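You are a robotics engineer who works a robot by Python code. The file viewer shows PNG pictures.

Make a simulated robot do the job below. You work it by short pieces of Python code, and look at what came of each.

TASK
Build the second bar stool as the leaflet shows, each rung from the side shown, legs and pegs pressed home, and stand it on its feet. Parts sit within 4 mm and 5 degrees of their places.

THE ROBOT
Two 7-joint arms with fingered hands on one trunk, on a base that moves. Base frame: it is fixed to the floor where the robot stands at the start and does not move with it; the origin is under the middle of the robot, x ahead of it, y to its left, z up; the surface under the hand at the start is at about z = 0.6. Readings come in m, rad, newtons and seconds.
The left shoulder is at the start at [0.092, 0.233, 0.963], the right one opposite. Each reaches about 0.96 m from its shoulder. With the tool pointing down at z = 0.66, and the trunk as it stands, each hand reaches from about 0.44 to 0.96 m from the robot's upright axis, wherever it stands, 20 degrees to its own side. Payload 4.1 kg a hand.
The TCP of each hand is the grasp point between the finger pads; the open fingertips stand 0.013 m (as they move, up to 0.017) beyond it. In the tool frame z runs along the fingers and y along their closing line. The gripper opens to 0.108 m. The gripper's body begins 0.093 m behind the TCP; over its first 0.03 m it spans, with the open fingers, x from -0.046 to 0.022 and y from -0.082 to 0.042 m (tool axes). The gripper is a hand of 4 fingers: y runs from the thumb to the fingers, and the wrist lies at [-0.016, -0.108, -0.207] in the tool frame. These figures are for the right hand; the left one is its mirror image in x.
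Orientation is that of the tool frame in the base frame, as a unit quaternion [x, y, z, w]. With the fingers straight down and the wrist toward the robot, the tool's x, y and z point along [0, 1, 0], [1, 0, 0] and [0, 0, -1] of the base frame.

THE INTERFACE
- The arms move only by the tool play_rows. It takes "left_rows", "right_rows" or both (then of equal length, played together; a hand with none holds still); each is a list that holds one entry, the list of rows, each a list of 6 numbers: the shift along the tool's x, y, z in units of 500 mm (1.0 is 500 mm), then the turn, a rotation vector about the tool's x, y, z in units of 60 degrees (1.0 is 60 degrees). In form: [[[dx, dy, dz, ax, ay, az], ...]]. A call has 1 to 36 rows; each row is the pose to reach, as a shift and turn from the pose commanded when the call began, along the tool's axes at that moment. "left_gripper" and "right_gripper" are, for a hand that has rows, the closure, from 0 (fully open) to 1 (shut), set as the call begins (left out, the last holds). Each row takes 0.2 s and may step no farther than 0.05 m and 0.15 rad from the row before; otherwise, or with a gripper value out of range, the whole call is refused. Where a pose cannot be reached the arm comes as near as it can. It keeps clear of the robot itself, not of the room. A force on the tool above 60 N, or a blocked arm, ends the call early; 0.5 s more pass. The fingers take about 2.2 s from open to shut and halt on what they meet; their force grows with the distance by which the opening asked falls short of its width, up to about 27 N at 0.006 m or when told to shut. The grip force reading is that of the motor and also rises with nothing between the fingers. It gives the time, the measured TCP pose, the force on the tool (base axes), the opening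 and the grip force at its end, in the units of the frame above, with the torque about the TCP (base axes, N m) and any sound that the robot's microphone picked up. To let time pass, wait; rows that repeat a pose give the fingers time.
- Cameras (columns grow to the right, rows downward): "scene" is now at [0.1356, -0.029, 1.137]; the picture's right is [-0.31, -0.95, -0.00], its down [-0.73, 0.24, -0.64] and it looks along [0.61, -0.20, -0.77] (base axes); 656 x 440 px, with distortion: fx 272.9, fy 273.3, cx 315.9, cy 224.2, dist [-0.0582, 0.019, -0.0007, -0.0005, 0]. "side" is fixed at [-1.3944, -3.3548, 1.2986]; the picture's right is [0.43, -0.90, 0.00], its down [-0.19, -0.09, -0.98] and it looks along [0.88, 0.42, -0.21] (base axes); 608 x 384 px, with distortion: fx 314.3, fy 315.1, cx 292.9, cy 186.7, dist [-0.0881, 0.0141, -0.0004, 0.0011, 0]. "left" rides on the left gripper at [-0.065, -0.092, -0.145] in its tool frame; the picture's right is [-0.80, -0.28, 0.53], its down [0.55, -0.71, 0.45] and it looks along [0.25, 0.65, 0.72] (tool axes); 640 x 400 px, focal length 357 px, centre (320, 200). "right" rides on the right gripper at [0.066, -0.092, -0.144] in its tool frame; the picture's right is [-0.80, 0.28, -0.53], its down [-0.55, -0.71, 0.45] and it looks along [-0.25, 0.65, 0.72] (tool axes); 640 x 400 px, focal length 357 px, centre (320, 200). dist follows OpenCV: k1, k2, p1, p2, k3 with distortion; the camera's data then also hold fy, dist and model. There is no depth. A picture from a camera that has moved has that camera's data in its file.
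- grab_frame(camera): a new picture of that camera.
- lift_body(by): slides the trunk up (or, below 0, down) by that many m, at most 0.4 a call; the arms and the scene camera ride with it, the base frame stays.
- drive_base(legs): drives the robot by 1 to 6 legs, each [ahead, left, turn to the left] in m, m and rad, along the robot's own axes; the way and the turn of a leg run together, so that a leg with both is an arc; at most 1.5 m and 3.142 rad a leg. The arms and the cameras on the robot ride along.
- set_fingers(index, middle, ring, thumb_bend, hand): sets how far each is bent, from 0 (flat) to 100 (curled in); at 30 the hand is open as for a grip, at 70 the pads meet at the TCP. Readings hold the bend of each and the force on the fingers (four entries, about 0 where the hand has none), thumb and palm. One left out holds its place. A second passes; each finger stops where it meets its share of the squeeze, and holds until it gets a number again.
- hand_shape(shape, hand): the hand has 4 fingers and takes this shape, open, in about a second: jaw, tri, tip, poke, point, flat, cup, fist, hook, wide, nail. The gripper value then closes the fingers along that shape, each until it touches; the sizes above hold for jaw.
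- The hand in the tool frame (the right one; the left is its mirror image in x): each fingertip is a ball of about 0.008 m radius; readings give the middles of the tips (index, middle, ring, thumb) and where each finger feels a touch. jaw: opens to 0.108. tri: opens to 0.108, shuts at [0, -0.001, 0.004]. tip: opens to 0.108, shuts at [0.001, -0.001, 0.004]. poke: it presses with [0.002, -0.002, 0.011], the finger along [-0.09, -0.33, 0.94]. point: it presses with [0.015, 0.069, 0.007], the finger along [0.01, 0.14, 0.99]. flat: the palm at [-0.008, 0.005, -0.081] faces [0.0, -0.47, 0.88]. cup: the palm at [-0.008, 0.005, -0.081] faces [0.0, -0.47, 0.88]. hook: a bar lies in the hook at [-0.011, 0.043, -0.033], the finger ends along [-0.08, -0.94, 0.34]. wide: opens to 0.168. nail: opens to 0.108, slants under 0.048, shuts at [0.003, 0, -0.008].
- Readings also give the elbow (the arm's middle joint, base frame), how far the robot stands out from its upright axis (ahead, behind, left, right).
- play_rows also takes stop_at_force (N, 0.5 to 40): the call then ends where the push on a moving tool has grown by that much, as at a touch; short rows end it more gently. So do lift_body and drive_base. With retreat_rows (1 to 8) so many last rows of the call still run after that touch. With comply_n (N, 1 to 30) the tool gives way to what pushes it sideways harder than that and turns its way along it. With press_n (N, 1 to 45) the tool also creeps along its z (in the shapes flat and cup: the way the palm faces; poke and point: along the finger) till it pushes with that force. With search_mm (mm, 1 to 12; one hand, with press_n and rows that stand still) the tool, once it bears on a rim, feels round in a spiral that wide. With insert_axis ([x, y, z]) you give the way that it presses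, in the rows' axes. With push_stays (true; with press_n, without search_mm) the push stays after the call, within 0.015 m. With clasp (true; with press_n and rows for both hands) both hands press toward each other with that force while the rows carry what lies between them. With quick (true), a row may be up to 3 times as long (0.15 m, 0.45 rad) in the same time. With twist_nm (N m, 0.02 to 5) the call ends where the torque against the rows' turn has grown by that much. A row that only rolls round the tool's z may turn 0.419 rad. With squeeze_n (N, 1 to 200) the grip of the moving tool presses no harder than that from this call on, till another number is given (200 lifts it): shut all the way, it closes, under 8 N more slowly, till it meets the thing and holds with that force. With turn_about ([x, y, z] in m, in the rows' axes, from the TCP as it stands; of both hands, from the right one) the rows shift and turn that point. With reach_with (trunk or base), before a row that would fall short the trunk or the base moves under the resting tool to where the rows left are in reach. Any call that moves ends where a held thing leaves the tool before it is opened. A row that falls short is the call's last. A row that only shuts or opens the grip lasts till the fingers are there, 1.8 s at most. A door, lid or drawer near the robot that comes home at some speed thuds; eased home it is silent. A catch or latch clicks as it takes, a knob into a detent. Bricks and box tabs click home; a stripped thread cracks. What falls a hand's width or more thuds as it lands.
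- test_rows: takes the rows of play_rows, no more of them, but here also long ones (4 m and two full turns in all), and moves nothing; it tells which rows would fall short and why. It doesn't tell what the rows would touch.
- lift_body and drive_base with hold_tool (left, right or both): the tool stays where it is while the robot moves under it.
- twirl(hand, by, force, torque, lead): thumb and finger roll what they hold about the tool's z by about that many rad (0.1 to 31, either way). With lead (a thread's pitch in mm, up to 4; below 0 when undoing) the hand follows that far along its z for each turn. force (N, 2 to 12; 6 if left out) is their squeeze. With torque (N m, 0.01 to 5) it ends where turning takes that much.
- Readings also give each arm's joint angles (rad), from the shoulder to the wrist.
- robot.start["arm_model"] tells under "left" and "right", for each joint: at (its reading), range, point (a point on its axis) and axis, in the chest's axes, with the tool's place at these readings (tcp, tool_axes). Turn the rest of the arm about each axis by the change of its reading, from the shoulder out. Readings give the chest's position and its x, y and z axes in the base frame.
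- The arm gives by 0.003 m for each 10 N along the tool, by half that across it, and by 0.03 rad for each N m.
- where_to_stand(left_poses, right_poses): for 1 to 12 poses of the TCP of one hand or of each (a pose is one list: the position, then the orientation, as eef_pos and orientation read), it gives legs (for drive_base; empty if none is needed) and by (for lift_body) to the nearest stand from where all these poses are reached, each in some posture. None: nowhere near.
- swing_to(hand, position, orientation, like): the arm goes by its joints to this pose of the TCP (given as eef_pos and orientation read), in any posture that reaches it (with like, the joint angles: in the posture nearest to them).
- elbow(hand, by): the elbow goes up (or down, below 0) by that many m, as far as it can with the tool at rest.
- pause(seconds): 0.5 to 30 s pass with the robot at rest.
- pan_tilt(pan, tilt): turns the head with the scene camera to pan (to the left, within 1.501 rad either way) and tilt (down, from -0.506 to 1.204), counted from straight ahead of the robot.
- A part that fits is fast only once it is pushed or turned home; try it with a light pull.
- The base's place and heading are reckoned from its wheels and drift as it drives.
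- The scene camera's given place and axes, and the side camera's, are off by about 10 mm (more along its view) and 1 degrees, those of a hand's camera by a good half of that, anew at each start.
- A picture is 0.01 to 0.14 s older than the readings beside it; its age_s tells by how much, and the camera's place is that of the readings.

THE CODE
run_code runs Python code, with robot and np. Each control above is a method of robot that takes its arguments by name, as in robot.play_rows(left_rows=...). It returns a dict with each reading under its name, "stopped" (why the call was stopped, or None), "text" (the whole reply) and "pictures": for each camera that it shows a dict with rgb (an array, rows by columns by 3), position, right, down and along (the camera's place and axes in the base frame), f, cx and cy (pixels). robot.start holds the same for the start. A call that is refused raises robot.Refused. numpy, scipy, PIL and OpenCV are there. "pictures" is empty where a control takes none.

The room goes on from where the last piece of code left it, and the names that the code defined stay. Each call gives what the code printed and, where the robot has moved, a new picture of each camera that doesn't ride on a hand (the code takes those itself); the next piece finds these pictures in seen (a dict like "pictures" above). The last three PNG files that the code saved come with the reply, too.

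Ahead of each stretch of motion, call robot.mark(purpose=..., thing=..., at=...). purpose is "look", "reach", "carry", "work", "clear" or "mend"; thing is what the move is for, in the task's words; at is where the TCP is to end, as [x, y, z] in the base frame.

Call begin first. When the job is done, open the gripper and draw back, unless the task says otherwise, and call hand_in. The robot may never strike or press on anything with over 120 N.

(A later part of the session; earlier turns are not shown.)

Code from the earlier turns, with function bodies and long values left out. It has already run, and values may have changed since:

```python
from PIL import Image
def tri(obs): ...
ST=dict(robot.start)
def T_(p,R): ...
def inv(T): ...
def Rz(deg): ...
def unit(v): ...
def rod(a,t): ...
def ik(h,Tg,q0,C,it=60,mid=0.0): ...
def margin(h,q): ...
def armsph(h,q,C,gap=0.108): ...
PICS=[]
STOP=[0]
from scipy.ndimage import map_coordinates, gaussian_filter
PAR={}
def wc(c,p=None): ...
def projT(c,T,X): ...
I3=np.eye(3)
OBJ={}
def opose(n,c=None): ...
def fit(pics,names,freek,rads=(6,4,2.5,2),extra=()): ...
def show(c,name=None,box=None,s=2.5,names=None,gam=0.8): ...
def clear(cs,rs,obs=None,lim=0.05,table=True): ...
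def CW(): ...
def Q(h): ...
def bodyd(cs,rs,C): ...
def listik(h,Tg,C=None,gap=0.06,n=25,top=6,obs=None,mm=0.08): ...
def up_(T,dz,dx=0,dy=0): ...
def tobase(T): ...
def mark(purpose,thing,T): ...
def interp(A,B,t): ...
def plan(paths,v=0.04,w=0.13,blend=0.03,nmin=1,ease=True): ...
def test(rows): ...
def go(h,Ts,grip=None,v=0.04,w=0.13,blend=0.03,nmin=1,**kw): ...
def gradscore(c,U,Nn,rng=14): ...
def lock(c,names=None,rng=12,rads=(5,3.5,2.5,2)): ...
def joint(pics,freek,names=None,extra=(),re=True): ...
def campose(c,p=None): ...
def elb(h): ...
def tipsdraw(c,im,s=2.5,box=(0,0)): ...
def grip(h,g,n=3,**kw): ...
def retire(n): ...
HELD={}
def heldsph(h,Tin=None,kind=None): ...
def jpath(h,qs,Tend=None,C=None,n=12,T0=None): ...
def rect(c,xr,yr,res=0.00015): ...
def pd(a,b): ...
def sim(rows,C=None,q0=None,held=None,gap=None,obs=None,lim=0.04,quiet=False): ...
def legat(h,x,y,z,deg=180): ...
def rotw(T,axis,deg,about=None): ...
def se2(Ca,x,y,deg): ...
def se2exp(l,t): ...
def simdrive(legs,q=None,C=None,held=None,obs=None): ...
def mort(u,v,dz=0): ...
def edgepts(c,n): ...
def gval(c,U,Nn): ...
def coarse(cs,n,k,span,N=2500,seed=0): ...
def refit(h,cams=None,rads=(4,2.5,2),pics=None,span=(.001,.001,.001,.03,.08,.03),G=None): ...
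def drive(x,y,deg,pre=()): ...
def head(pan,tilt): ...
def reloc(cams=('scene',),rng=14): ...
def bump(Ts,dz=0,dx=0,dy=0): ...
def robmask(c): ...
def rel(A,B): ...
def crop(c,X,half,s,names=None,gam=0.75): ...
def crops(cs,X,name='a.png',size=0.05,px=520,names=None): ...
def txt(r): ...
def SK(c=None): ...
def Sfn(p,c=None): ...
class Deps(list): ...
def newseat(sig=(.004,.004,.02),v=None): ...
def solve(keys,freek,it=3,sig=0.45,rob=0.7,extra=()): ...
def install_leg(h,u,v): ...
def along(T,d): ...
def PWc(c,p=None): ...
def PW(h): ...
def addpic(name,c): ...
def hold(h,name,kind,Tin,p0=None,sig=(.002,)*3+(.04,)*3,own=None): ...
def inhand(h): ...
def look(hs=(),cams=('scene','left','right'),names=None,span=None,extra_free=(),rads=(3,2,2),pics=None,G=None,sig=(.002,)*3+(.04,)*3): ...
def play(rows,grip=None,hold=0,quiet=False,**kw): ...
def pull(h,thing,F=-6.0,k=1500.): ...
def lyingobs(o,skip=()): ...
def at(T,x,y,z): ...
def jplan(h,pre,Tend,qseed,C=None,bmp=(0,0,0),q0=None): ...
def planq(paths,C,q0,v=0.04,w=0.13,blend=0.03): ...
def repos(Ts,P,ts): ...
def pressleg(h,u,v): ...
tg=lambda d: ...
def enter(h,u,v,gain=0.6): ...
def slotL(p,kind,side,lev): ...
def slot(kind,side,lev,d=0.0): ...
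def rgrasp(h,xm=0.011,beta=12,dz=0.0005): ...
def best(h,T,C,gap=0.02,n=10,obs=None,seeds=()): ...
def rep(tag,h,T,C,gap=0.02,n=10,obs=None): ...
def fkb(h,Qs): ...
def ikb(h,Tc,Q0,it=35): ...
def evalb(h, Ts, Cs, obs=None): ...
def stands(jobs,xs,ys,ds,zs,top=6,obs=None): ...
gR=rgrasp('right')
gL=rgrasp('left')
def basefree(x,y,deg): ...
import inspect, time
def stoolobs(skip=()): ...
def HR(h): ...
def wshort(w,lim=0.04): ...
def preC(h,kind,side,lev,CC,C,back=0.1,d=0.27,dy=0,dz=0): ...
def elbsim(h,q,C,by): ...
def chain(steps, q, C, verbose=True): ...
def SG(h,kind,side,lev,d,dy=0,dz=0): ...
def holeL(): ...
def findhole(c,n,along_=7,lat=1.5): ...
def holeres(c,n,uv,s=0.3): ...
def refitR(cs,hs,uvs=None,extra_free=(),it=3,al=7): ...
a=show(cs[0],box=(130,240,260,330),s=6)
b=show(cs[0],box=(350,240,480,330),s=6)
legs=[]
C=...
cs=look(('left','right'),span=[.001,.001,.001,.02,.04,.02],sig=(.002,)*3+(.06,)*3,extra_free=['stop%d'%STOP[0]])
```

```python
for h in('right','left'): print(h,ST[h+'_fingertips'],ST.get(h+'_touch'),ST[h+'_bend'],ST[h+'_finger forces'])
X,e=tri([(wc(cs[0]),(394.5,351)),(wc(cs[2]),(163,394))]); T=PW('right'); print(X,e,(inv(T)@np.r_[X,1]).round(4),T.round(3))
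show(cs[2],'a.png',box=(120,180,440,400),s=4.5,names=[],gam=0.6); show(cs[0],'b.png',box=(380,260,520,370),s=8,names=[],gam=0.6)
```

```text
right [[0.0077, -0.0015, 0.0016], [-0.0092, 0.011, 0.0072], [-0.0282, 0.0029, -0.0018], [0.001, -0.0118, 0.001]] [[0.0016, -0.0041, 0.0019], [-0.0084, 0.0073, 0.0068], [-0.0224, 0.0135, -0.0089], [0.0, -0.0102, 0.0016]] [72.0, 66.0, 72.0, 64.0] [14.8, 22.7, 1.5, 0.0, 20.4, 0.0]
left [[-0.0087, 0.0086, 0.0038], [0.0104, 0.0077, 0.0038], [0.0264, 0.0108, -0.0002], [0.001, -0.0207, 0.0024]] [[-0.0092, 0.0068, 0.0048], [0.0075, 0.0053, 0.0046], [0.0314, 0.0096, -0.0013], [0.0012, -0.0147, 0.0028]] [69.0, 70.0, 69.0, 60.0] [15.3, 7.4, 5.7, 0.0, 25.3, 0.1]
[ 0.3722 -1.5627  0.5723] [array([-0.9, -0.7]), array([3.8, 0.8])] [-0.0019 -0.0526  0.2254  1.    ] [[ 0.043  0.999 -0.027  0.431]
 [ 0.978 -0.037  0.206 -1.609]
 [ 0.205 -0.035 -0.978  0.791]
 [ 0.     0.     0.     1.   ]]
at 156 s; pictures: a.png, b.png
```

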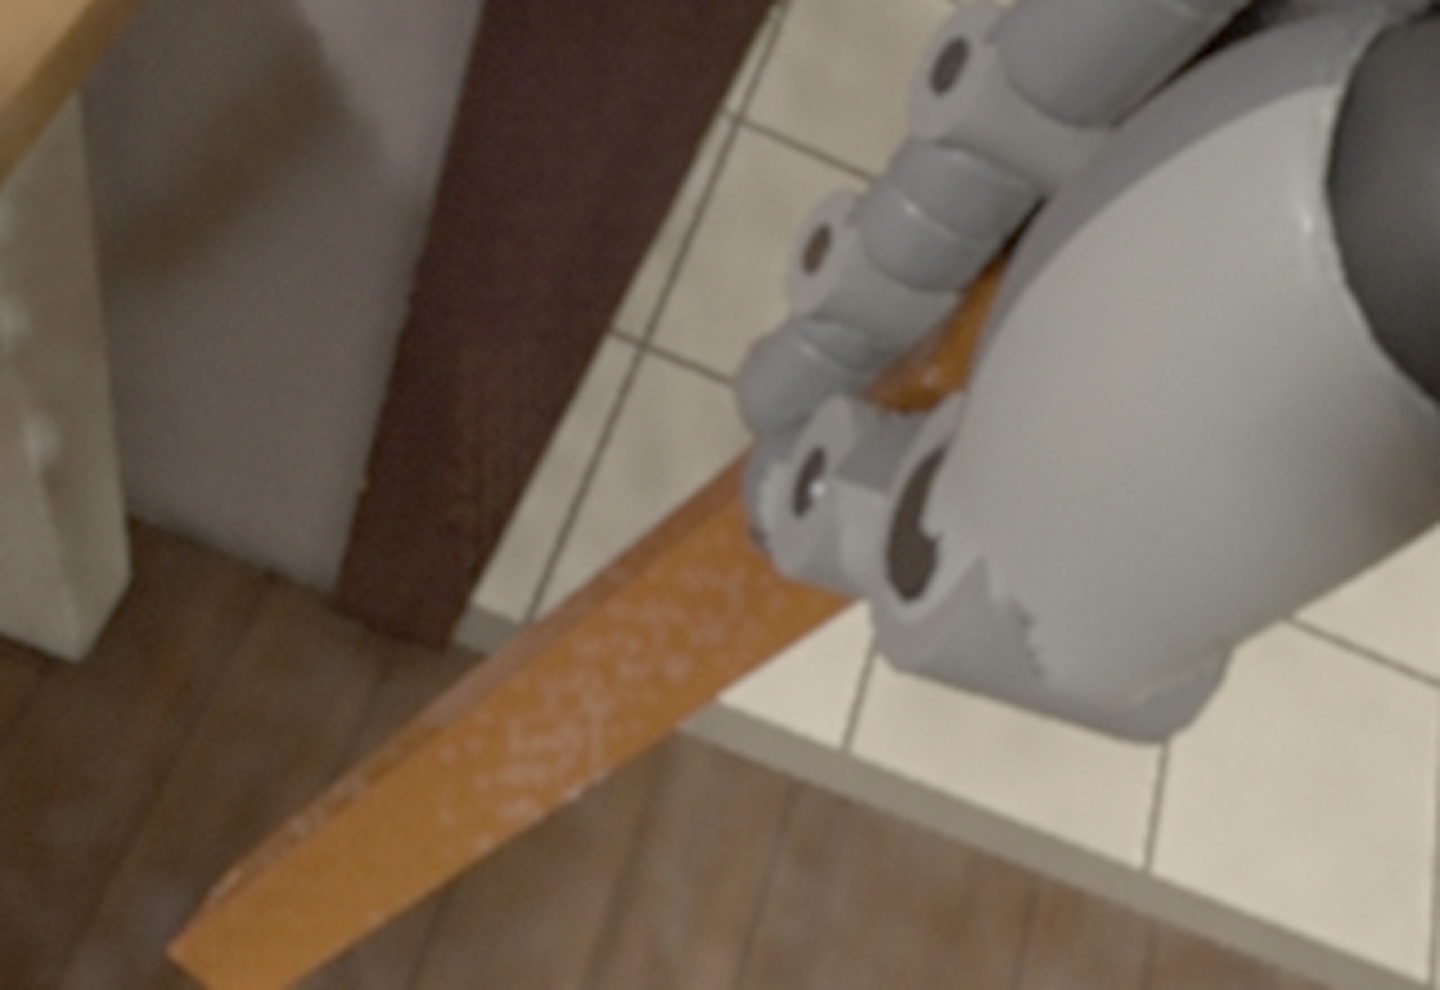

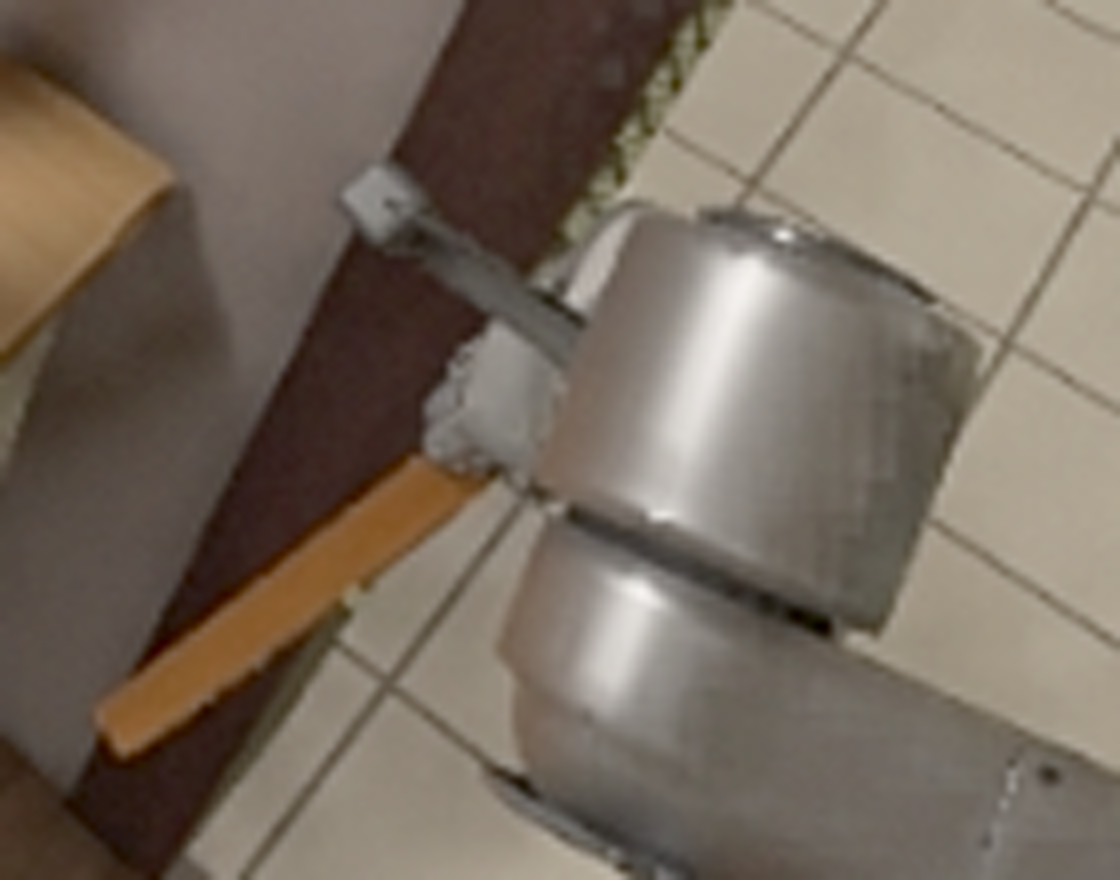

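```python
Gi=inv(inhand('left')); print('left tips in rung frame',((np.array(ST['left_fingertips'])@Gi[:3,:3].T+Gi[:3,3])*1000).round(1).tolist())
xa=unit(np.array([0.03,-0.23,0.97])); best=None
za=np.array([np.cos(0.45),np.sin(0.45),0]); za=unit(za-xa*(za@xa)); R=np.c_[xa,np.cross(za,xa),za]
G0=T_([-0.009,0.0,-0.015],R)
k=HELD['right']; OBJ[k]['p1']=cs[0]['id']
k=hold('right','r5.hang','rung',G0,p0=cs[0]['id'],own=cs[2],sig=(.006,)*3+(.2,)*3)
print(coarse([cs[0],cs[2]],k,k,[.004,.004,.008,.05,.05,.25],5000))
for i in range(3): sd=fit([cs[0],cs[2]],None,[k],(4,2.5,2))
print(inhand('right').round(4),sd[k]); Gi=inv(inhand('right')); print('right tips in rung frame',((np.array(ST['right_fingertips'])@Gi[:3,:3].T+Gi[:3,3])*1000).round(1).tolist())
print((PW('right')@inhand('right')).round(3))
show(cs[2],'a.png',box=(120,180,440,400),s=4,names=[k],gam=0.6); show(cs[0],'b.png',box=(380,260,520,370),s=7,names=[k],gam=0.6)
```

```text
left tips in rung frame [[38.9, 10.5, 9.3], [21.0, 11.5, 2.6], [4.9, 16.2, 1.0], [26.6, -17.7, 6.0]]
(np.float64(224.47996213170023), np.float64(261.0))
median resid 0.21 px 1155
median resid 0.21 px 1158
median resid 0.21 px 1120
[[ 0.0056  0.2648  0.9643 -0.0068]
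 [-0.1901 -0.9464  0.261   0.0007]
 [ 0.9817 -0.1848  0.0451 -0.0118]
 [ 0.      0.      0.      1.    ]] [0.0008 0.0011 0.0018 0.0048 0.0073 0.0216]
right tips in rung frame [[13.7, 3.5, 14.0], [16.7, -13.9, 1.2], [9.3, -9.6, -19.6], [15.0, 11.6, 4.8]]
[[-0.215 -0.929  0.301  0.431]
 [ 0.215  0.256  0.943 -1.618]
 [-0.953  0.268  0.144  0.801]
 [ 0.     0.     0.     1.   ]]
at 156 s; pictures: a.png, b.png
```

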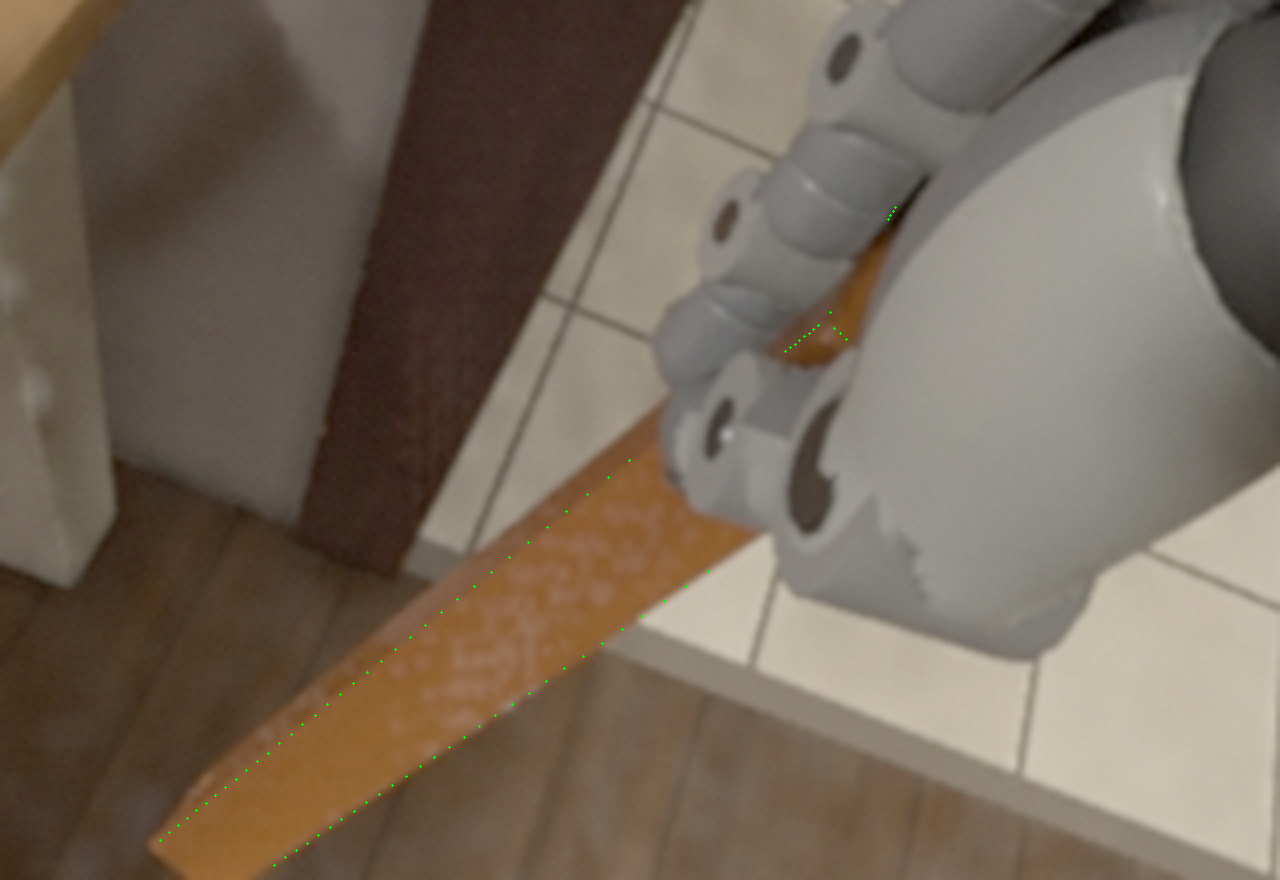

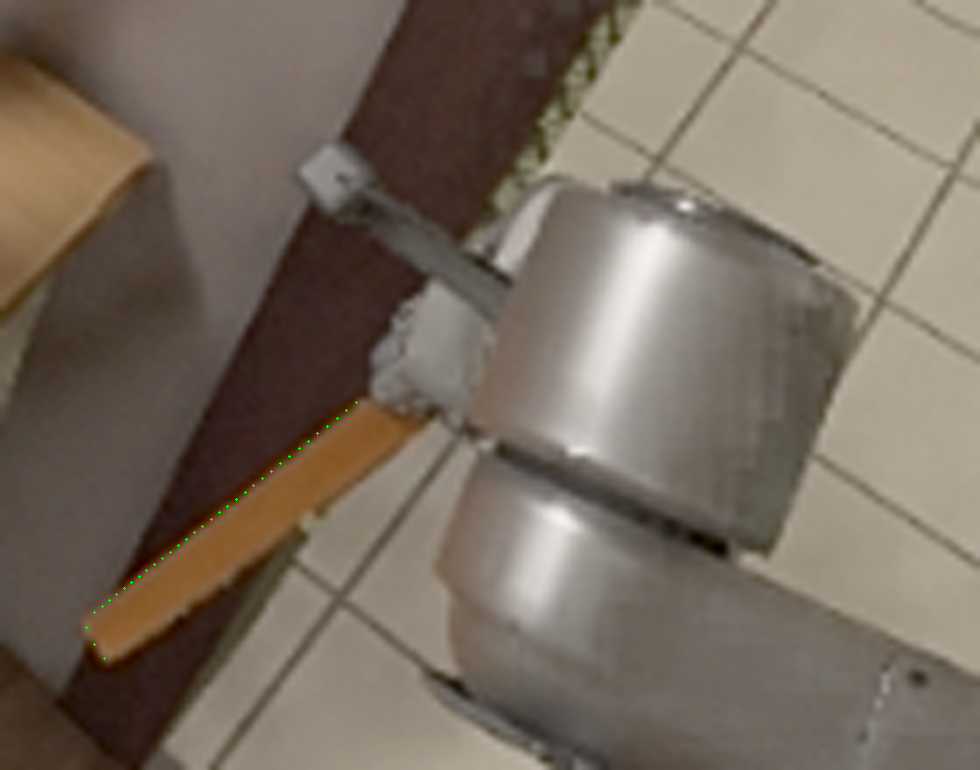

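```python
def rungverts():
    w,h,l,hx,hr,dl,dw,dh,tl,tw=PAR['rung']; V=[]
    for a in(-1,1):
        for b in(-1,1): V+=[[l,a*w/2,b*h/2],[l+tl,a*tw/2,b*tw/2],[-dl,a*dw/2,b*dh/2]]
    return np.array(V)
def laypose(e,cl,tip=(0.14,-1.205),hd=90):
    R=Rz(hd)@rod([0,1,0],np.radians(e)); o=-R@np.array([0.252,0,0]); z=(rungverts()@R.T+o)[:,2].min()
    return T_(np.r_[tip,0.6003+cl-z]+o,R)
GhR=inv(inhand('right'))
es=[58,45,30,15,5,0]; cl=[0.012,0.006,0.004,0.003,0.002,0.001]
lay=[laypose(e,c)@GhR for e,c in zip(es,cl)]
R0=PW('right'); Rm=interp(R0,lay[0],0.35); Rm[:3,3]=[0.30,-1.53,0.875]
pL=[SG('left','H',1,0,0.263)]
rows=plan({'right':[up_(R0,0.05),Rm,lay[0]],'left':pL},v=0.025,w=0.08)
ob=stoolobs(); ob['r7']=(opose('r7')@T_([.119,0,0],I3),np.array([.133,.012,.01])); ob['r6']=(opose('r6')@T_([.119,0,0],I3),np.array([.133,.012,.01]))
q,w,e,m=sim(rows,obs=ob)
rows2=planq({'right':lay[1:]},CW(),q,v=0.025,w=0.1); q2,w,e,m=sim(rows2,q0=q,obs=ob)
rows3=planq({'left':[SG('left','H',1,0,0.055)]},CW(),q2); q3,w,e,m=sim(rows3,q0=q2,obs=ob)
print(lay[-1].round(3))
```

```text
sim right 20 rows err 0.0002 margin 0.07 [ 0.55  0.17 -1.43  1.78 -0.54 -1.8   2.23] elb [ 0.22 -1.72  0.9 ]
  sim left 20 rows err 0.0001 margin 0.32 [ 0.16  0.73 -0.45  2.04  0.11 -1.32  1.51] elb [-0.4  -1.29  0.93]
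    {'r:held-r7': (0.012, 17, 11), 'r:held-table': (0.012, 17, 19), 'r:held-seat': (0.001, 17, 13), 'l:held-L-1+1': (0.01, 17, 19)}
  sim right 12 rows err 0.3664 margin 0.05 [ 0.06  0.83 -1.64  1.36 -1.26 -1.64  2.95] elb [ 0.26 -2.03  0.94]
    {'r:held-table': (-0.002, 17, 10)}
  sim left 7 rows err 0.0000 margin 0.51 [ 0.58  0.42 -0.64  1.56  0.03 -1.35  1.57] elb [-0.2  -1.27  0.94]
    {'l:held-L-1+1': (-0.033, 16, 1), 'l:held-L+1+1': (-0.012, 17, 6), 'l:L-1+1': (0.006, 0, 6)}
[[-0.265  0.946  0.185  0.14 ]
 [ 0.006 -0.19   0.982 -1.445]
 [ 0.964  0.261  0.045  0.618]
 [ 0.     0.     0.     1.   ]]
at 156 s; pictures: none, as the robot has not moved
```

```python
C=CW()
for dz in (0,-0.1,-0.2,-0.3):
    print('dz',dz); listik('right',lay[-1],up_(C,dz),gap=0.02,n=30,top=4,obs=ob)
# path following with the elbow lowered
for dz in (0,-0.15,-0.25):
  for eb in (0,-0.1,-0.2):
    Cz=up_(C,dz); q={'right':Q('right'),'left':Q('left')}
    for t in np.linspace(0,1,8): q['right']=ik('right',Rm,q['right'],up_(C,dz*t),100)[0]
    q['right']=elbsim('right',q['right'],Cz,eb)
    rows2=planq({'right':lay},Cz,q,v=0.025,w=0.1); q2,w,e,m=sim(rows2,Cz,q,obs=ob,quiet=True)
    print(dz,eb,'m %.2f e %.3f'%(m['right'],e['right']),q2['right'].round(2),wshort(w))
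```

```text
dz 0
   [ 0.11  0.05 -1.35  0.94  1.42  1.51  0.5 ] m0.46 {'table': (0.033, 8), 'r6': (0.046, 3)} elb [ 0.08 -1.82  0.84]
   [ 0.19  0.07 -1.52  0.95  1.59  1.61  0.5 ] m0.40 {'table': (0.034, 8), 'r6': (0.046, 3)} elb [ 0.11 -1.8   0.84]
   [-0.    0.   -1.12  0.92  1.16  1.38  0.55] m0.40 {'table': (0.034, 8), 'r6': (0.046, 3)} elb [ 0.05 -1.83  0.84]
   [ 0.13 -0.01 -1.25  0.44 -1.81 -1.53 -2.19] m0.40 {'table': (0.034, 8), 'r6': (0.046, 3)} elb [ 0.08 -1.79  0.84]
dz -0.1
   [-0.13  0.19 -1.07  1.53  1.21  1.17  0.2 ] m0.59 {'table': (0.034, 8), 'r6': (0.046, 3)} elb [ 0.06 -1.92  0.74]
   [ 0.07  0.28 -1.33  1.55  1.46  1.43  0.13] m0.58 {'table': (0.034, 8), 'r6': (0.046, 3)} elb [ 0.14 -1.89  0.75]
   [-0.18  0.11 -0.77  1.16 -2.28 -1.11 -2.46] m0.51 {'table': (0.033, 8), 'r6': (0.046, 3)} elb [ 0.04 -1.91  0.74]
   [ 0.21  0.3  -1.5   1.55  1.61  1.6   0.13] m0.41 {'table': (0.033, 8), 'r6': (0.046, 3)} elb [ 0.18 -1.86  0.76]
dz -0.2
   [-0.2   0.26 -1.04  1.93  1.34  1.05 -0.11] m0.58 {'table': (0.034, 8), 'r6': (0.046, 3)} elb [ 0.06 -1.96  0.65]
   [ 0.06  0.39 -1.3   1.94  1.53  1.38 -0.16] m0.57 {'table': (0.034, 8), 'r6': (0.046, 3)} elb [ 0.16 -1.92  0.66]
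   [-0.09  0.33 -1.14  1.94  1.43  1.19 -0.14] m0.58 {'table': (0.033, 8), 'r6': (0.046, 3)} elb [ 0.11 -1.94  0.65]
   [-0.39  0.09 -0.85  1.91  1.09  0.77  0.02] m0.49 {'table': (0.033, 8), 'r6': (0.046, 3)} elb [-0.03 -1.96  0.66]
dz -0.3
   [ 0.28  0.48 -1.44  2.26  1.7   1.61 -0.42] m0.26 {'table': (0.034, 8), 'r6': (0.046, 3)} elb [ 0.24 -1.88  0.58]
   [ 0.43  0.48 -1.57  2.26  1.75  1.77 -0.39] m0.23 {'table': (0.034, 8), 'r6': (0.046, 3)} elb [ 0.27 -1.84  0.6 ]
   [ 0.08  0.43 -1.26  2.26  1.64  1.37 -0.44] m0.26 {'table': (0.034, 8), 'r6': (0.046, 3)} elb [ 0.18 -1.92  0.56]
   [-0.22  0.28 -1.    2.25  1.53  0.97 -0.44] m0.27 {'table': (0.034, 8), 'r6': (0.046, 3)} elb [ 0.06 -1.97  0.55]
0 0 m 0.07 e 0.346 [-0.29  0.74 -0.96  1.34 -1.72 -1.25  2.93] {'r:held-r7': 0.012, 'r:held-table': -0.002, 'r:held-seat': 0.003}
0 -0.1 m 0.11 e 0.367 [-0.36  0.74 -0.91  1.38 -1.71 -1.21  2.9 ] {'r:body': -0.016, 'r:held-r7': 0.012, 'r:held-table': -0.002, 'r:held-seat': 0.003}
0 -0.2 m 0.11 e 0.361 [-0.36  0.74 -0.91  1.38 -1.72 -1.21  2.9 ] {'r:body': -0.027, 'r:held-r7': 0.012, 'r:held-table': -0.002, 'r:held-seat': 0.003}
-0.15 0 m 0.03 e 0.238 [-0.2   0.69 -1.03  1.63 -1.66 -1.28  2.9 ] {'r:body': -0.081, 'r:held-table': -0.002, 'r:held-r7': 0.008, 'r:held-seat': -0.002}
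-0.15 -0.1 m 0.03 e 0.238 [-0.2   0.69 -1.03  1.63 -1.66 -1.28  2.9 ] {'r:body': -0.081, 'r:held-table': -0.002, 'r:held-r7': 0.008, 'r:held-seat': -0.002}
-0.15 -0.2 m 0.03 e 0.238 [-0.2   0.69 -1.03  1.63 -1.66 -1.28  2.9 ] {'r:body': -0.081, 'r:held-table': -0.002, 'r:held-r7': 0.008, 'r:held-seat': -0.002}
-0.25 0 m 0.04 e 0.139 [-0.1   0.56 -1.08  1.78 -1.66 -1.26  2.91] {'r:held-table': -0.002, 'r:held-r7': -0.016, 'r:body': -0.063, 'r:held-seat': -0.02, 'r:held-L-1-1': 0.019}
-0.25 -0.1 m 0.04 e 0.140 [-0.1   0.56 -1.08  1.78 -1.66 -1.26  2.91] {'r:held-table': -0.002, 'r:held-r7': -0.016, 'r:body': -0.063, 'r:held-seat': -0.02, 'r:held-L-1-1': 0.019}
-0.25 -0.2 m 0.04 e 0.140 [-0.1   0.56 -1.08  1.78 -1.66 -1.26  2.91] {'r:held-table': -0.002, 'r:held-r7': -0.016, 'r:body': -0.063, 'r:held-seat': -0.02, 'r:held-L-1-1': 0.019}
at 156 s; pictures: none, as the robot has not moved
```

```python
gLm=rgrasp('left',xm=0.085,beta=3); gRm=rgrasp('right',xm=0.075,beta=3)
def hopose(x,y,z,yaw,tilt_a=0,tilt_b=0):
    # rung pointing down, top normal at azimuth yaw; tip at (x,y,z)
    R=Rz(yaw)@rod([0,1,0],np.radians(90-tilt_a))@rod([0,0,1],np.radians(tilt_b)); return T_(np.array([x,y,z])-R@np.array([0.252,0,0]),R)
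def follow(h,q,Ts,C,obs=None,gap=0.03):
    rows=planq({h:Ts},C,{h:q},v=0.06,w=0.25)[h]; mm=9; ee=0; cc=9
    for T in rows:
        q,a,b=ik(h,T,q,C,20); mm=min(mm,margin(h,q)); ee=max(ee,a,b*.3); cc=min(cc,bodyd(*armsph(h,q,C,gap),C).min())
    return q,mm,ee,cc
C=CW(); qL3=q3['left']; res=[]
Lout=up_(SG('left','H',1,0,0.055),0.03,-0.08)
qLo=follow('left',qL3,[Lout],C)[0]
for x,y in ((0.14,-1.36),(0.14,-1.25),(0.10,-1.40)):
  for yaw in (150,180,210):
    for ta in (0,-20):
      for tb in (0,-20,20):
        H_=hopose(x,y,0.625,yaw,ta,tb); TRh=H_@GhR; TLh=H_@gLm
        qr,m1,e1,c1=follow('right',Q('right'),[up_(R0,0.06),TRh],C)
        if e1>0.002 or m1<0.15: continue
        ql,m2,e2,c2=follow('left',qLo,[along(TLh,[0,0,-0.06]),TLh],C)
        if e2>0.002: continue
        d=pd(armsph('left',ql,C,0.045),armsph('right',qr,C,0.01)).min(); cl_=min([v[0] for v in clear(*armsph('left',ql,C,.045),ob,1).values()]+[v[0] for v in clear(*armsph('right',qr,C,.01),ob,1).values()])
        res.append((min(m1,m2),x,y,yaw,ta,tb,round(m1,2),round(m2,2),round(c1,3),round(c2,3),round(d,3),cl_,qr.round(2).tolist(),ql.round(2).tolist()))
res.sort(key=lambda r:-r[0])
for r_ in res[:14]: print(r_[1:])
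```

```text
(0.14, -1.25, 210, 0, 20, np.float64(0.19), np.float64(0.38), np.float64(0.122), np.float64(0.153), np.float64(0.034), 0.031, [1.31, 0.13, -1.32, 1.25, 1.49, -0.99, -0.24], [0.45, 0.9, -1.19, 1.35, -2.48, -0.88, 2.16])
(0.14, -1.25, 210, 0, -20, np.float64(0.18), np.float64(0.59), np.float64(0.154), np.float64(0.153), np.float64(0.034), 0.035, [1.02, 0.77, -1.62, 1.7, -0.01, 0.24, 0.93], [0.67, 0.86, -1.57, 1.64, -1.61, -0.5, 0.77])
(0.14, -1.25, 210, 0, 0, np.float64(0.18), np.float64(0.61), np.float64(0.161), np.float64(0.153), np.float64(0.034), -0.005, [1.51, 0.51, -1.83, 1.75, 1.48, -0.17, -0.03], [0.59, 0.94, -1.39, 1.55, -2.19, -0.62, 1.61])
(0.14, -1.25, 210, -20, 20, np.float64(0.18), np.float64(0.32), np.float64(0.117), np.float64(0.152), np.float64(0.034), 0.026, [1.28, 0.11, -1.52, 1.62, 0.85, -1.06, 0.3], [0.39, 0.77, -1.22, 1.09, -2.54, -1.35, 1.96])
(0.14, -1.36, 210, 0, 20, np.float64(0.17), np.float64(0.57), np.float64(0.149), np.float64(0.149), np.float64(0.034), 0.032, [1.21, 0.39, -1.38, 1.77, 1.29, -0.98, 0.06], [0.4, 0.85, -1.3, 1.54, -2.29, -0.82, 1.81])
(0.14, -1.25, 210, -20, -20, np.float64(0.16), np.float64(0.58), np.float64(0.111), np.float64(0.151), np.float64(0.034), 0.067, [0.92, 0.75, -1.65, 1.94, -0.44, -0.18, 0.94], [0.6, 0.78, -1.69, 1.48, -1.88, -0.94, 0.78])
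(0.14, -1.36, 210, 0, -20, np.float64(0.16), np.float64(0.56), np.float64(0.149), np.float64(0.078), np.float64(0.034), 0.108, [0.83, 0.99, -1.54, 1.94, -0.24, 0.22, 1.0], [0.64, 0.71, -1.73, 1.78, -1.27, -0.71, 0.32])
(0.14, -1.25, 210, -20, 0, np.float64(0.15), np.float64(0.57), np.float64(0.115), np.float64(0.152), np.float64(0.034), 0.05, [1.19, 0.47, -1.67, 1.99, 0.39, -0.71, 0.54], [0.49, 0.84, -1.46, 1.36, -2.29, -1.07, 1.41])
(0.14, -1.25, 180, -20, 0, np.float64(0.18), np.float64(0.13), np.float64(0.119), np.float64(0.153), np.float64(0.034), 0.039, [1.09, 0.23, -1.56, 1.86, 0.24, -1.2, 0.88], [0.71, 0.81, -1.56, 1.03, -2.72, -1.42, 1.97])
(0.14, -1.36, 180, 0, 20, np.float64(0.19), np.float64(0.13), np.float64(0.146), np.float64(0.153), np.float64(0.034), 0.033, [1.08, 0.41, -1.29, 1.81, 0.93, -1.1, 0.59], [0.72, 0.82, -1.49, 1.27, -2.74, -1.1, 2.43])
(0.1, -1.4, 180, 0, 20, np.float64(0.16), np.float64(0.12), np.float64(0.144), np.float64(0.153), np.float64(0.034), 0.064, [1.02, 0.42, -1.31, 1.97, 0.82, -1.18, 0.72], [0.65, 0.89, -1.49, 1.43, -2.74, -1.03, 2.33])
(0.1, -1.4, 150, 0, 20, np.float64(0.17), np.float64(0.12), np.float64(0.136), np.float64(0.033), np.float64(0.034), 0.047, [0.89, 0.42, -1.24, 2.01, 0.56, -1.43, 1.16], [0.33, 0.32, -0.41, 0.87, -1.03, 1.81, -0.15])
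(0.14, -1.36, 180, -20, 20, np.float64(0.18), np.float64(0.11), np.float64(0.111), np.float64(0.152), np.float64(0.034), -0.0, [1.11, 0.15, -1.45, 1.79, 0.6, -1.44, 0.79], [0.6, 0.69, -1.46, 0.96, -2.75, -1.57, 2.21])
(0.14, -1.36, 150, 0, 20, np.float64(0.2), np.float64(0.08), np.float64(0.139), np.float64(0.035), np.float64(0.034), 0.005, [0.95, 0.41, -1.21, 1.85, 0.65, -1.33, 1.06], [0.52, 0.3, -0.53, 0.56, -0.93, 1.87, -0.27])
at 156 s; pictures: none, as the robot has not moved
```

```python
H_=hopose(0.13,-1.35,0.625,210,0,-12); TRh=H_@GhR; TLh=H_@gLm; print(TRh[:3,3],TLh[:3,3],H_[:3,:3].round(2))
R0=PW('right'); Rm=interp(R0,TRh,0.3); Rm[:3,3]=[0.35,-1.56,0.865]
rows=plan({'right':[Rm,TRh],'left':[SG('left','H',1,0,0.263)]},v=0.025,w=0.08)
q,w,e,m=sim(rows,obs=ob)
rows3=planq({'left':[SG('left','H',1,0,0.055)]},CW(),q); q3,w,e,m=sim(rows3,q0=q,obs=ob)
hr={'right':heldsph('right')}
Lo=up_(SG('left','H',1,0,0.055),0.03,-0.08)
rows4=planq({'left':[Lo,along(TLh,[0,0,-0.06]),TLh]},CW(),q3); q4,w,e,m=sim(rows4,q0=q3,obs=ob,held=hr,gap={'left':0.045})
hl={'left':heldsph('left',inv(gLm),'rung')}
rows5=planq({'right':[along(TRh,[0,0,-0.05]),up_(opose('r7')@gRm,0.06),opose('r7')@gRm]},CW(),q4); q5,w,e,m=sim(rows5,q0=q4,obs=ob,held=hl,gap={'right':0.045})
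rows6=planq({'left':[slot('H',-1,0,0.27)@gLm,slot('H',-1,0,0.11)@gLm]},CW(),q5); q6,w,e,m=sim(rows6,q0=q5,obs=ob,held=hl,gap={'right':0.045})
```

```text
[ 0.1492 -1.397   0.8599] [ 0.1421 -1.3809  0.7793] [[-0.1   0.49 -0.87]
 [ 0.18 -0.85 -0.5 ]
 [-0.98 -0.21  0.  ]]
  sim right 32 rows err 0.0001 margin 0.12 [ 1.12  0.9  -1.77  2.05  0.27 -0.03  0.7 ] elb [ 0.44 -1.79  1.15]
  sim left 32 rows err 0.0000 margin 0.31 [ 0.15  0.73 -0.45  2.04  0.11 -1.32  1.51] elb [-0.4  -1.29  0.93]
    {'r:held-table': (0.024, 17, 23), 'r:held-r7': (0.017, 17, 23), 'l:held-L-1+1': (0.01, 17, 31), 'r:held-r6': (0.035, 17, 31)}
  sim left 7 rows err 0.0000 margin 0.51 [ 0.58  0.42 -0.64  1.56  0.03 -1.35  1.57] elb [-0.2  -1.27  0.94]
    {'l:held-L-1+1': (-0.033, 16, 1), 'l:held-L+1+1': (-0.012, 17, 6), 'l:L-1+1': (0.006, 0, 6)}
  sim left 27 rows err 0.0000 margin 0.56 [ 0.56  0.81 -1.6   1.75 -1.57 -0.61  0.68] elb [-0.32 -1.22  0.99]
    {'l:L-1+1': (0.024, 0, 0), 'l-r': (0.003, 0, 20)}
  sim right 12 rows err 0.0000 margin 0.40 [ 0.91  0.64 -1.75  1.27  0.53 -0.18  0.89] elb [ 0.39 -1.75  1.04]
    {'l-r': (-0.009, 36, 1), 'r:seat': (0.006, 5, 11), 'r:r7': (0.007, 2, 11), 'r:table': (0.03, 5, 11)}
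  sim left 28 rows err 0.0000 margin 0.16 [ 0.45 -0.19 -0.47  1.52 -0.58 -1.78  1.26] elb [-0.09 -1.47  0.89]
    {'l:held-table': (0.023, 17, 0), 'l:held-r6': (0.035, 17, 0), 'l:held-L-1-1': (-0.032, 12, 25), 'l:body': (-0.02, 20, 25), 'l:L-1-1': (-0.006, 10, 27)}
at 156 s; pictures: none, as the robot has not moved
```

```python
tips=np.array(ST['right_fingertips']); pv=unit(tips[1]-tips[3]); cpv=(tips[1]+tips[3])/2; dv=unit(np.array([0,0,1.])-pv*pv[2]); uv_=np.cross(pv,dv)
Gh=inhand('right'); c_r=(inv(Gh)@np.r_[cpv,1])[:3]; print(pv,dv,uv_,c_r)
def toolR(beta,hd=90):
    b=np.radians(beta); W=Rz(hd)@np.array([[np.cos(b),0,np.sin(b)],[0,-1,0],[np.sin(b),0,-np.cos(b)]]); return W@np.c_[uv_,pv,dv].T
def layT(e,cl,beta,tip,hd=90):
    Tr=laypose(e,cl,tip,hd); R=toolR(beta,hd); P=(Tr@np.r_[c_r[0],0,c_r[2],1])[:3]; return T_(P-R@cpv,R)
for beta,hd,tip in ((20,90,(0.14,-1.16)),(25,90,(0.14,-1.16)),(25,90,(0.145,-1.15)),(30,90,(0.14,-1.15))):
    R=toolR(beta,hd); a=R@Gh[:3,0]; e0=np.degrees(np.arcsin(-a[2])); Rr=R@Gh[:3,:3]
    V=rungverts()@Rr.T; o=np.r_[tip,0]-Rr@np.array([.252,0,0]); o[2]=0.6003+0.012-V[:,2].min(); Ts0=T_(o,Rr)@inv(Gh)
    R0=PW('right'); Rm=interp(R0,Ts0,0.3); Rm[:3,3]=[0.32,-1.54,0.862]; Rm2=interp(R0,Ts0,0.7); Rm2[:3,3]=[0.16,-1.42,0.858]
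    print('beta',beta,'e0',e0,a.round(2),Ts0[:3,3])
    rows=plan({'right':[Rm,Rm2,Ts0]},v=0.03,w=0.08); q,w,e,m=sim(rows,obs=ob)
    es=np.linspace(e0,0,9); rows2=planq({'right':[layT(e_,0.0,beta+(10-beta)*(1-e_/e0),tip,hd) for e_ in es]},CW(),q,v=0.025); q2,w,e,m=sim(rows2,q0=q,obs=ob,held={'left':heldsph('left')},gap={'right':0.04})
```

```text
[-0.3963  0.8859  0.2409] [ 0.0984 -0.2199  0.9705] [ 0.9128  0.4084 -0.    ] [ 0.0158 -0.0011  0.003 ]
beta 20 e0 73.73720580148058 [ 0.07  0.27 -0.96] [ 0.1229 -1.2188  0.8463]
  sim right 20 rows err 0.0002 margin 0.04 [ 0.63 -0.16 -1.16  1.39 -0.52 -1.7   1.74] elb [ 0.13 -1.63  0.92]
    {'r:held-table': (0.012, 17, 19), 'r:held-r7': (0.013, 17, 9), 'r:body': (0.005, 20, 17), 'l-r': (0.003, 14, 19)}
  sim right 15 rows err 0.0001 margin 0.26 [ 0.29  0.1  -1.39  1.33 -0.62 -1.52  1.96] elb [ 0.14 -1.78  0.86]
    {'r:body': (0.007, 20, 2), 'l-r': (0.013, 14, 0), 'r:r6': (0.017, 8, 14), 'r:r7': (0.026, 2, 14), 'r:table': (0.027, 3, 14)}
beta 25 e0 68.8455796010931 [ 0.07  0.35 -0.93] [ 0.1229 -1.2389  0.8407]
  sim right 20 rows err 0.0001 margin 0.03 [ 0.62 -0.07 -1.26  1.49 -0.52 -1.71  1.87] elb [ 0.16 -1.65  0.91]
    {'r:held-table': (0.013, 17, 18), 'r:held-r7': (0.011, 17, 9), 'r:body': (0.017, 20, 19), 'l-r': (0.028, 14, 19)}
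  sim right 14 rows err 0.0001 margin 0.28 [ 0.34  0.12 -1.45  1.34 -0.55 -1.56  2.02] elb [ 0.16 -1.77  0.86]
    {'r:body': (0.019, 20, 0), 'l-r': (0.036, 14, 0), 'r:r6': (0.017, 8, 13), 'r:r7': (0.026, 2, 13), 'r:table': (0.027, 3, 13)}
beta 25 e0 68.8455796010931 [ 0.07  0.35 -0.93] [ 0.1279 -1.2289  0.8407]
  sim right 20 rows err 0.0001 margin 0.03 [ 0.64 -0.08 -1.25  1.46 -0.51 -1.69  1.87] elb [ 0.16 -1.64  0.92]
    {'r:held-table': (0.013, 17, 18), 'r:held-r7': (0.009, 17, 9), 'r:body': (0.019, 20, 19), 'l-r': (0.023, 14, 19)}
  sim right 14 rows err 0.0001 margin 0.30 [ 0.36  0.1  -1.44  1.32 -0.54 -1.54  2.01] elb [ 0.16 -1.76  0.86]
    {'r:body': (0.021, 20, 0), 'l-r': (0.032, 14, 0), 'r:r6': (0.018, 8, 13), 'r:r7': (0.017, 2, 13), 'r:table': (0.027, 3, 13)}
beta 30 e0 63.91429217039092 [ 0.07  0.43 -0.9 ] [ 0.1229 -1.2483  0.8335]
  sim right 19 rows err 0.0001 margin 0.04 [ 0.62 -0.01 -1.34  1.53 -0.54 -1.7   2.01] elb [ 0.18 -1.66  0.91]
    {'r:held-table': (0.013, 17, 17), 'r:held-r7': (0.009, 17, 9), 'r:body': (0.027, 20, 18)}
  sim right 13 rows err 0.0001 margin 0.29 [ 0.4   0.11 -1.51  1.32 -0.48 -1.58  2.06] elb [ 0.17 -1.75  0.87]
    {'r:body': (0.03, 20, 12), 'r:r6': (0.014, 8, 12), 'r:r7': (0.022, 2, 12), 'r:table': (0.027, 3, 12)}
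at 156 s; pictures: none, as the robot has not moved
```

```python
def optpath(h,make,x0,sp,obs,N=60,q0=None,held=None,gap=None,C=None,ign=(),mref=0.3,cref=0.03,seed=0):
    rs=np.random.RandomState(seed); C=CW() if C is None else C; q0=q0 or {k:Q(k) for k in('left','right')}
    def f(x):
        rows=planq({h:make(x)},C,q0,v=0.05,w=0.2); q,w,e,m=sim(rows,C,q0,held=held,gap=gap,obs=obs,quiet=True)
        c=min([v[0] for k,v in w.items() if not any(s in k for s in ign)]+[0.04]); s=min(m[h]/mref,c/cref)-e[h]*100
        return min(s,1)+0.1*min(m[h]/mref,1.5)+0.1*min(c/cref,1.3)-0.01*len(rows[h])
    x=np.array(x0,float); b=f(x); sp=np.array(sp)
    for i in range(N):
        y=x+sp*rs.randn(len(x))*(1 if i<N/2 else 0.4)*(rs.rand(len(x))<0.6); v=f(y)
        if v>b: x,b=y,v
    return x,b
beta,hd,tip=28,90,(0.14,-1.155)
R=toolR(beta,hd); a=R@Gh[:3,0]; e0=np.degrees(np.arcsin(-a[2])); Rr=R@Gh[:3,:3]
V=rungverts()@Rr.T; o=np.r_[tip,0]-Rr@np.array([.252,0,0]); o[2]=0.6003+0.012-V[:,2].min(); Ts0=T_(o,Rr)@inv(Gh)
def mk(x):
    A=interp(R0,Ts0,0.5); A[:3,3]=x[:3]; A=rotw(rotw(A,[1,0,0],x[3]),[0,1,0],x[4]); B=interp(R0,Ts0,0.9); B[:3,3]=x[5:8]; B=rotw(rotw(B,[1,0,0],x[8]),[0,1,0],x[9]); return [A,B,Ts0]
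t0=time.time()
x,b=optpath('right',mk,[0.38,-1.53,0.86,8,-8,0.17,-1.44,0.85,8,0],[.03,.03,.015,6,6,.02,.02,.015,6,6],ob,N=120,ign=('held-table',),mref=0.25,cref=0.02); print(x.round(3),b,time.time()-t0)
rows=plan({'right':mk(x)},v=0.03,w=0.08); q,w,e,m=sim(rows,obs=ob)
print([round(float((T@Gh@np.array([.252,0,0,1]))[2]),3) for T in rows['right']])
```

```text
[ 0.386 -1.507  0.875  6.803  2.294  0.161 -1.425  0.863 11.395  3.137] 0.9870303334523526 14.073319435119629
  sim right 20 rows err 0.0002 margin 0.23 [ 0.61 -0.03 -1.3   1.52 -0.54 -1.7   1.94] elb [ 0.17 -1.66  0.91]
    {'r:held-table': (0.013, 17, 19), 'r:held-r7': (0.032, 17, 6), 'r:held-seat': (0.024, 17, 10), 'r:body': (0.021, 20, 19)}
[0.57, 0.589, 0.609, 0.629, 0.648, 0.654, 0.654, 0.655, 0.656, 0.656, 0.657, 0.659, 0.657, 0.651, 0.643, 0.636, 0.628, 0.621, 0.617, 0.615]
at 156 s; pictures: none, as the robot has not moved
```

```python
mark('mend','rung',Ts0); r=play(rows)
print(ST['right_fingertips'],ST.get('right_touch'))
cs=look(('left','right'),sig=(.002,)*3+(.03,)*3)
Tr=PW('right')@inhand('right'); print(Tr.round(3),'low',(rungverts()@Tr[:3,:3].T+Tr[:3,3])[:,2].min())
show(cs[0],'a.png',box=(150,200,500,440),s=4); Image.fromarray(np.hstack([tipsdraw(c,show(c,s=1.4,gam=.6),1.4) for c in cs[1:]])).save('b.png')
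```

```text
t 160.5 stopped: None base [-0.0136, -1.3403, 0.638] chest z 1.2201
  right [0.3476, -0.8934, 0.839] F [-0.7, -0.5, -0.9] M [0.0, 0.03, 0.02] gap 0.0021 grip 27.0 ff [6.6, 22.6, 0.5, 0.0, 21.7, 0.0] q [0.616, -0.033, -1.302, 1.525, -0.543, -1.712, 1.944]
  err right [-0.7 -0.8 -2.4 -3.9  0.7  2.9]
[]
[[0.008, -0.0021, 0.0028], [-0.0091, 0.0109, 0.0058], [-0.0274, 0.0001, -0.0015], [0.001, -0.0118, 0.001]] [[0.0016, -0.0028, 0.0033], [-0.0083, 0.0076, 0.0059], [-0.0212, 0.0147, -0.0139], [-0.0002, -0.0096, 0.0018]]
pics [(102, 'scene'), (103, 'left'), (104, 'right')]
median resid 0.22 px 2217
  inhand left change [ -0.6  -0.1  -0.3 -11.4   3.1   7.4] sd [ 1.   0.7  1.4 15.2  7.8  7.6]
  inhand right change [ -0.9  -1.1   1.3   6.6 -29.5  -4.3] sd [ 0.8  1.1  1.6 22.5 15.1 16.3]
  pic d [array([ 0.5,  0.1,  0.2,  0.3,  0.6, -0.4]), array([-0.2, -0.1,  0.5,  0.9, -0.8, -0.4]), array([-0.2,  1.6, -0.6, -0.9,  1.2,  1.8])]
[[ 0.073 -0.988 -0.134  0.124]
 [ 0.379 -0.097  0.92  -1.257]
 [-0.923 -0.118  0.367  0.844]
 [ 0.     0.     0.     1.   ]] low 0.609499778596954
at 161 s; pictures: scene, side, a.png, b.png
```

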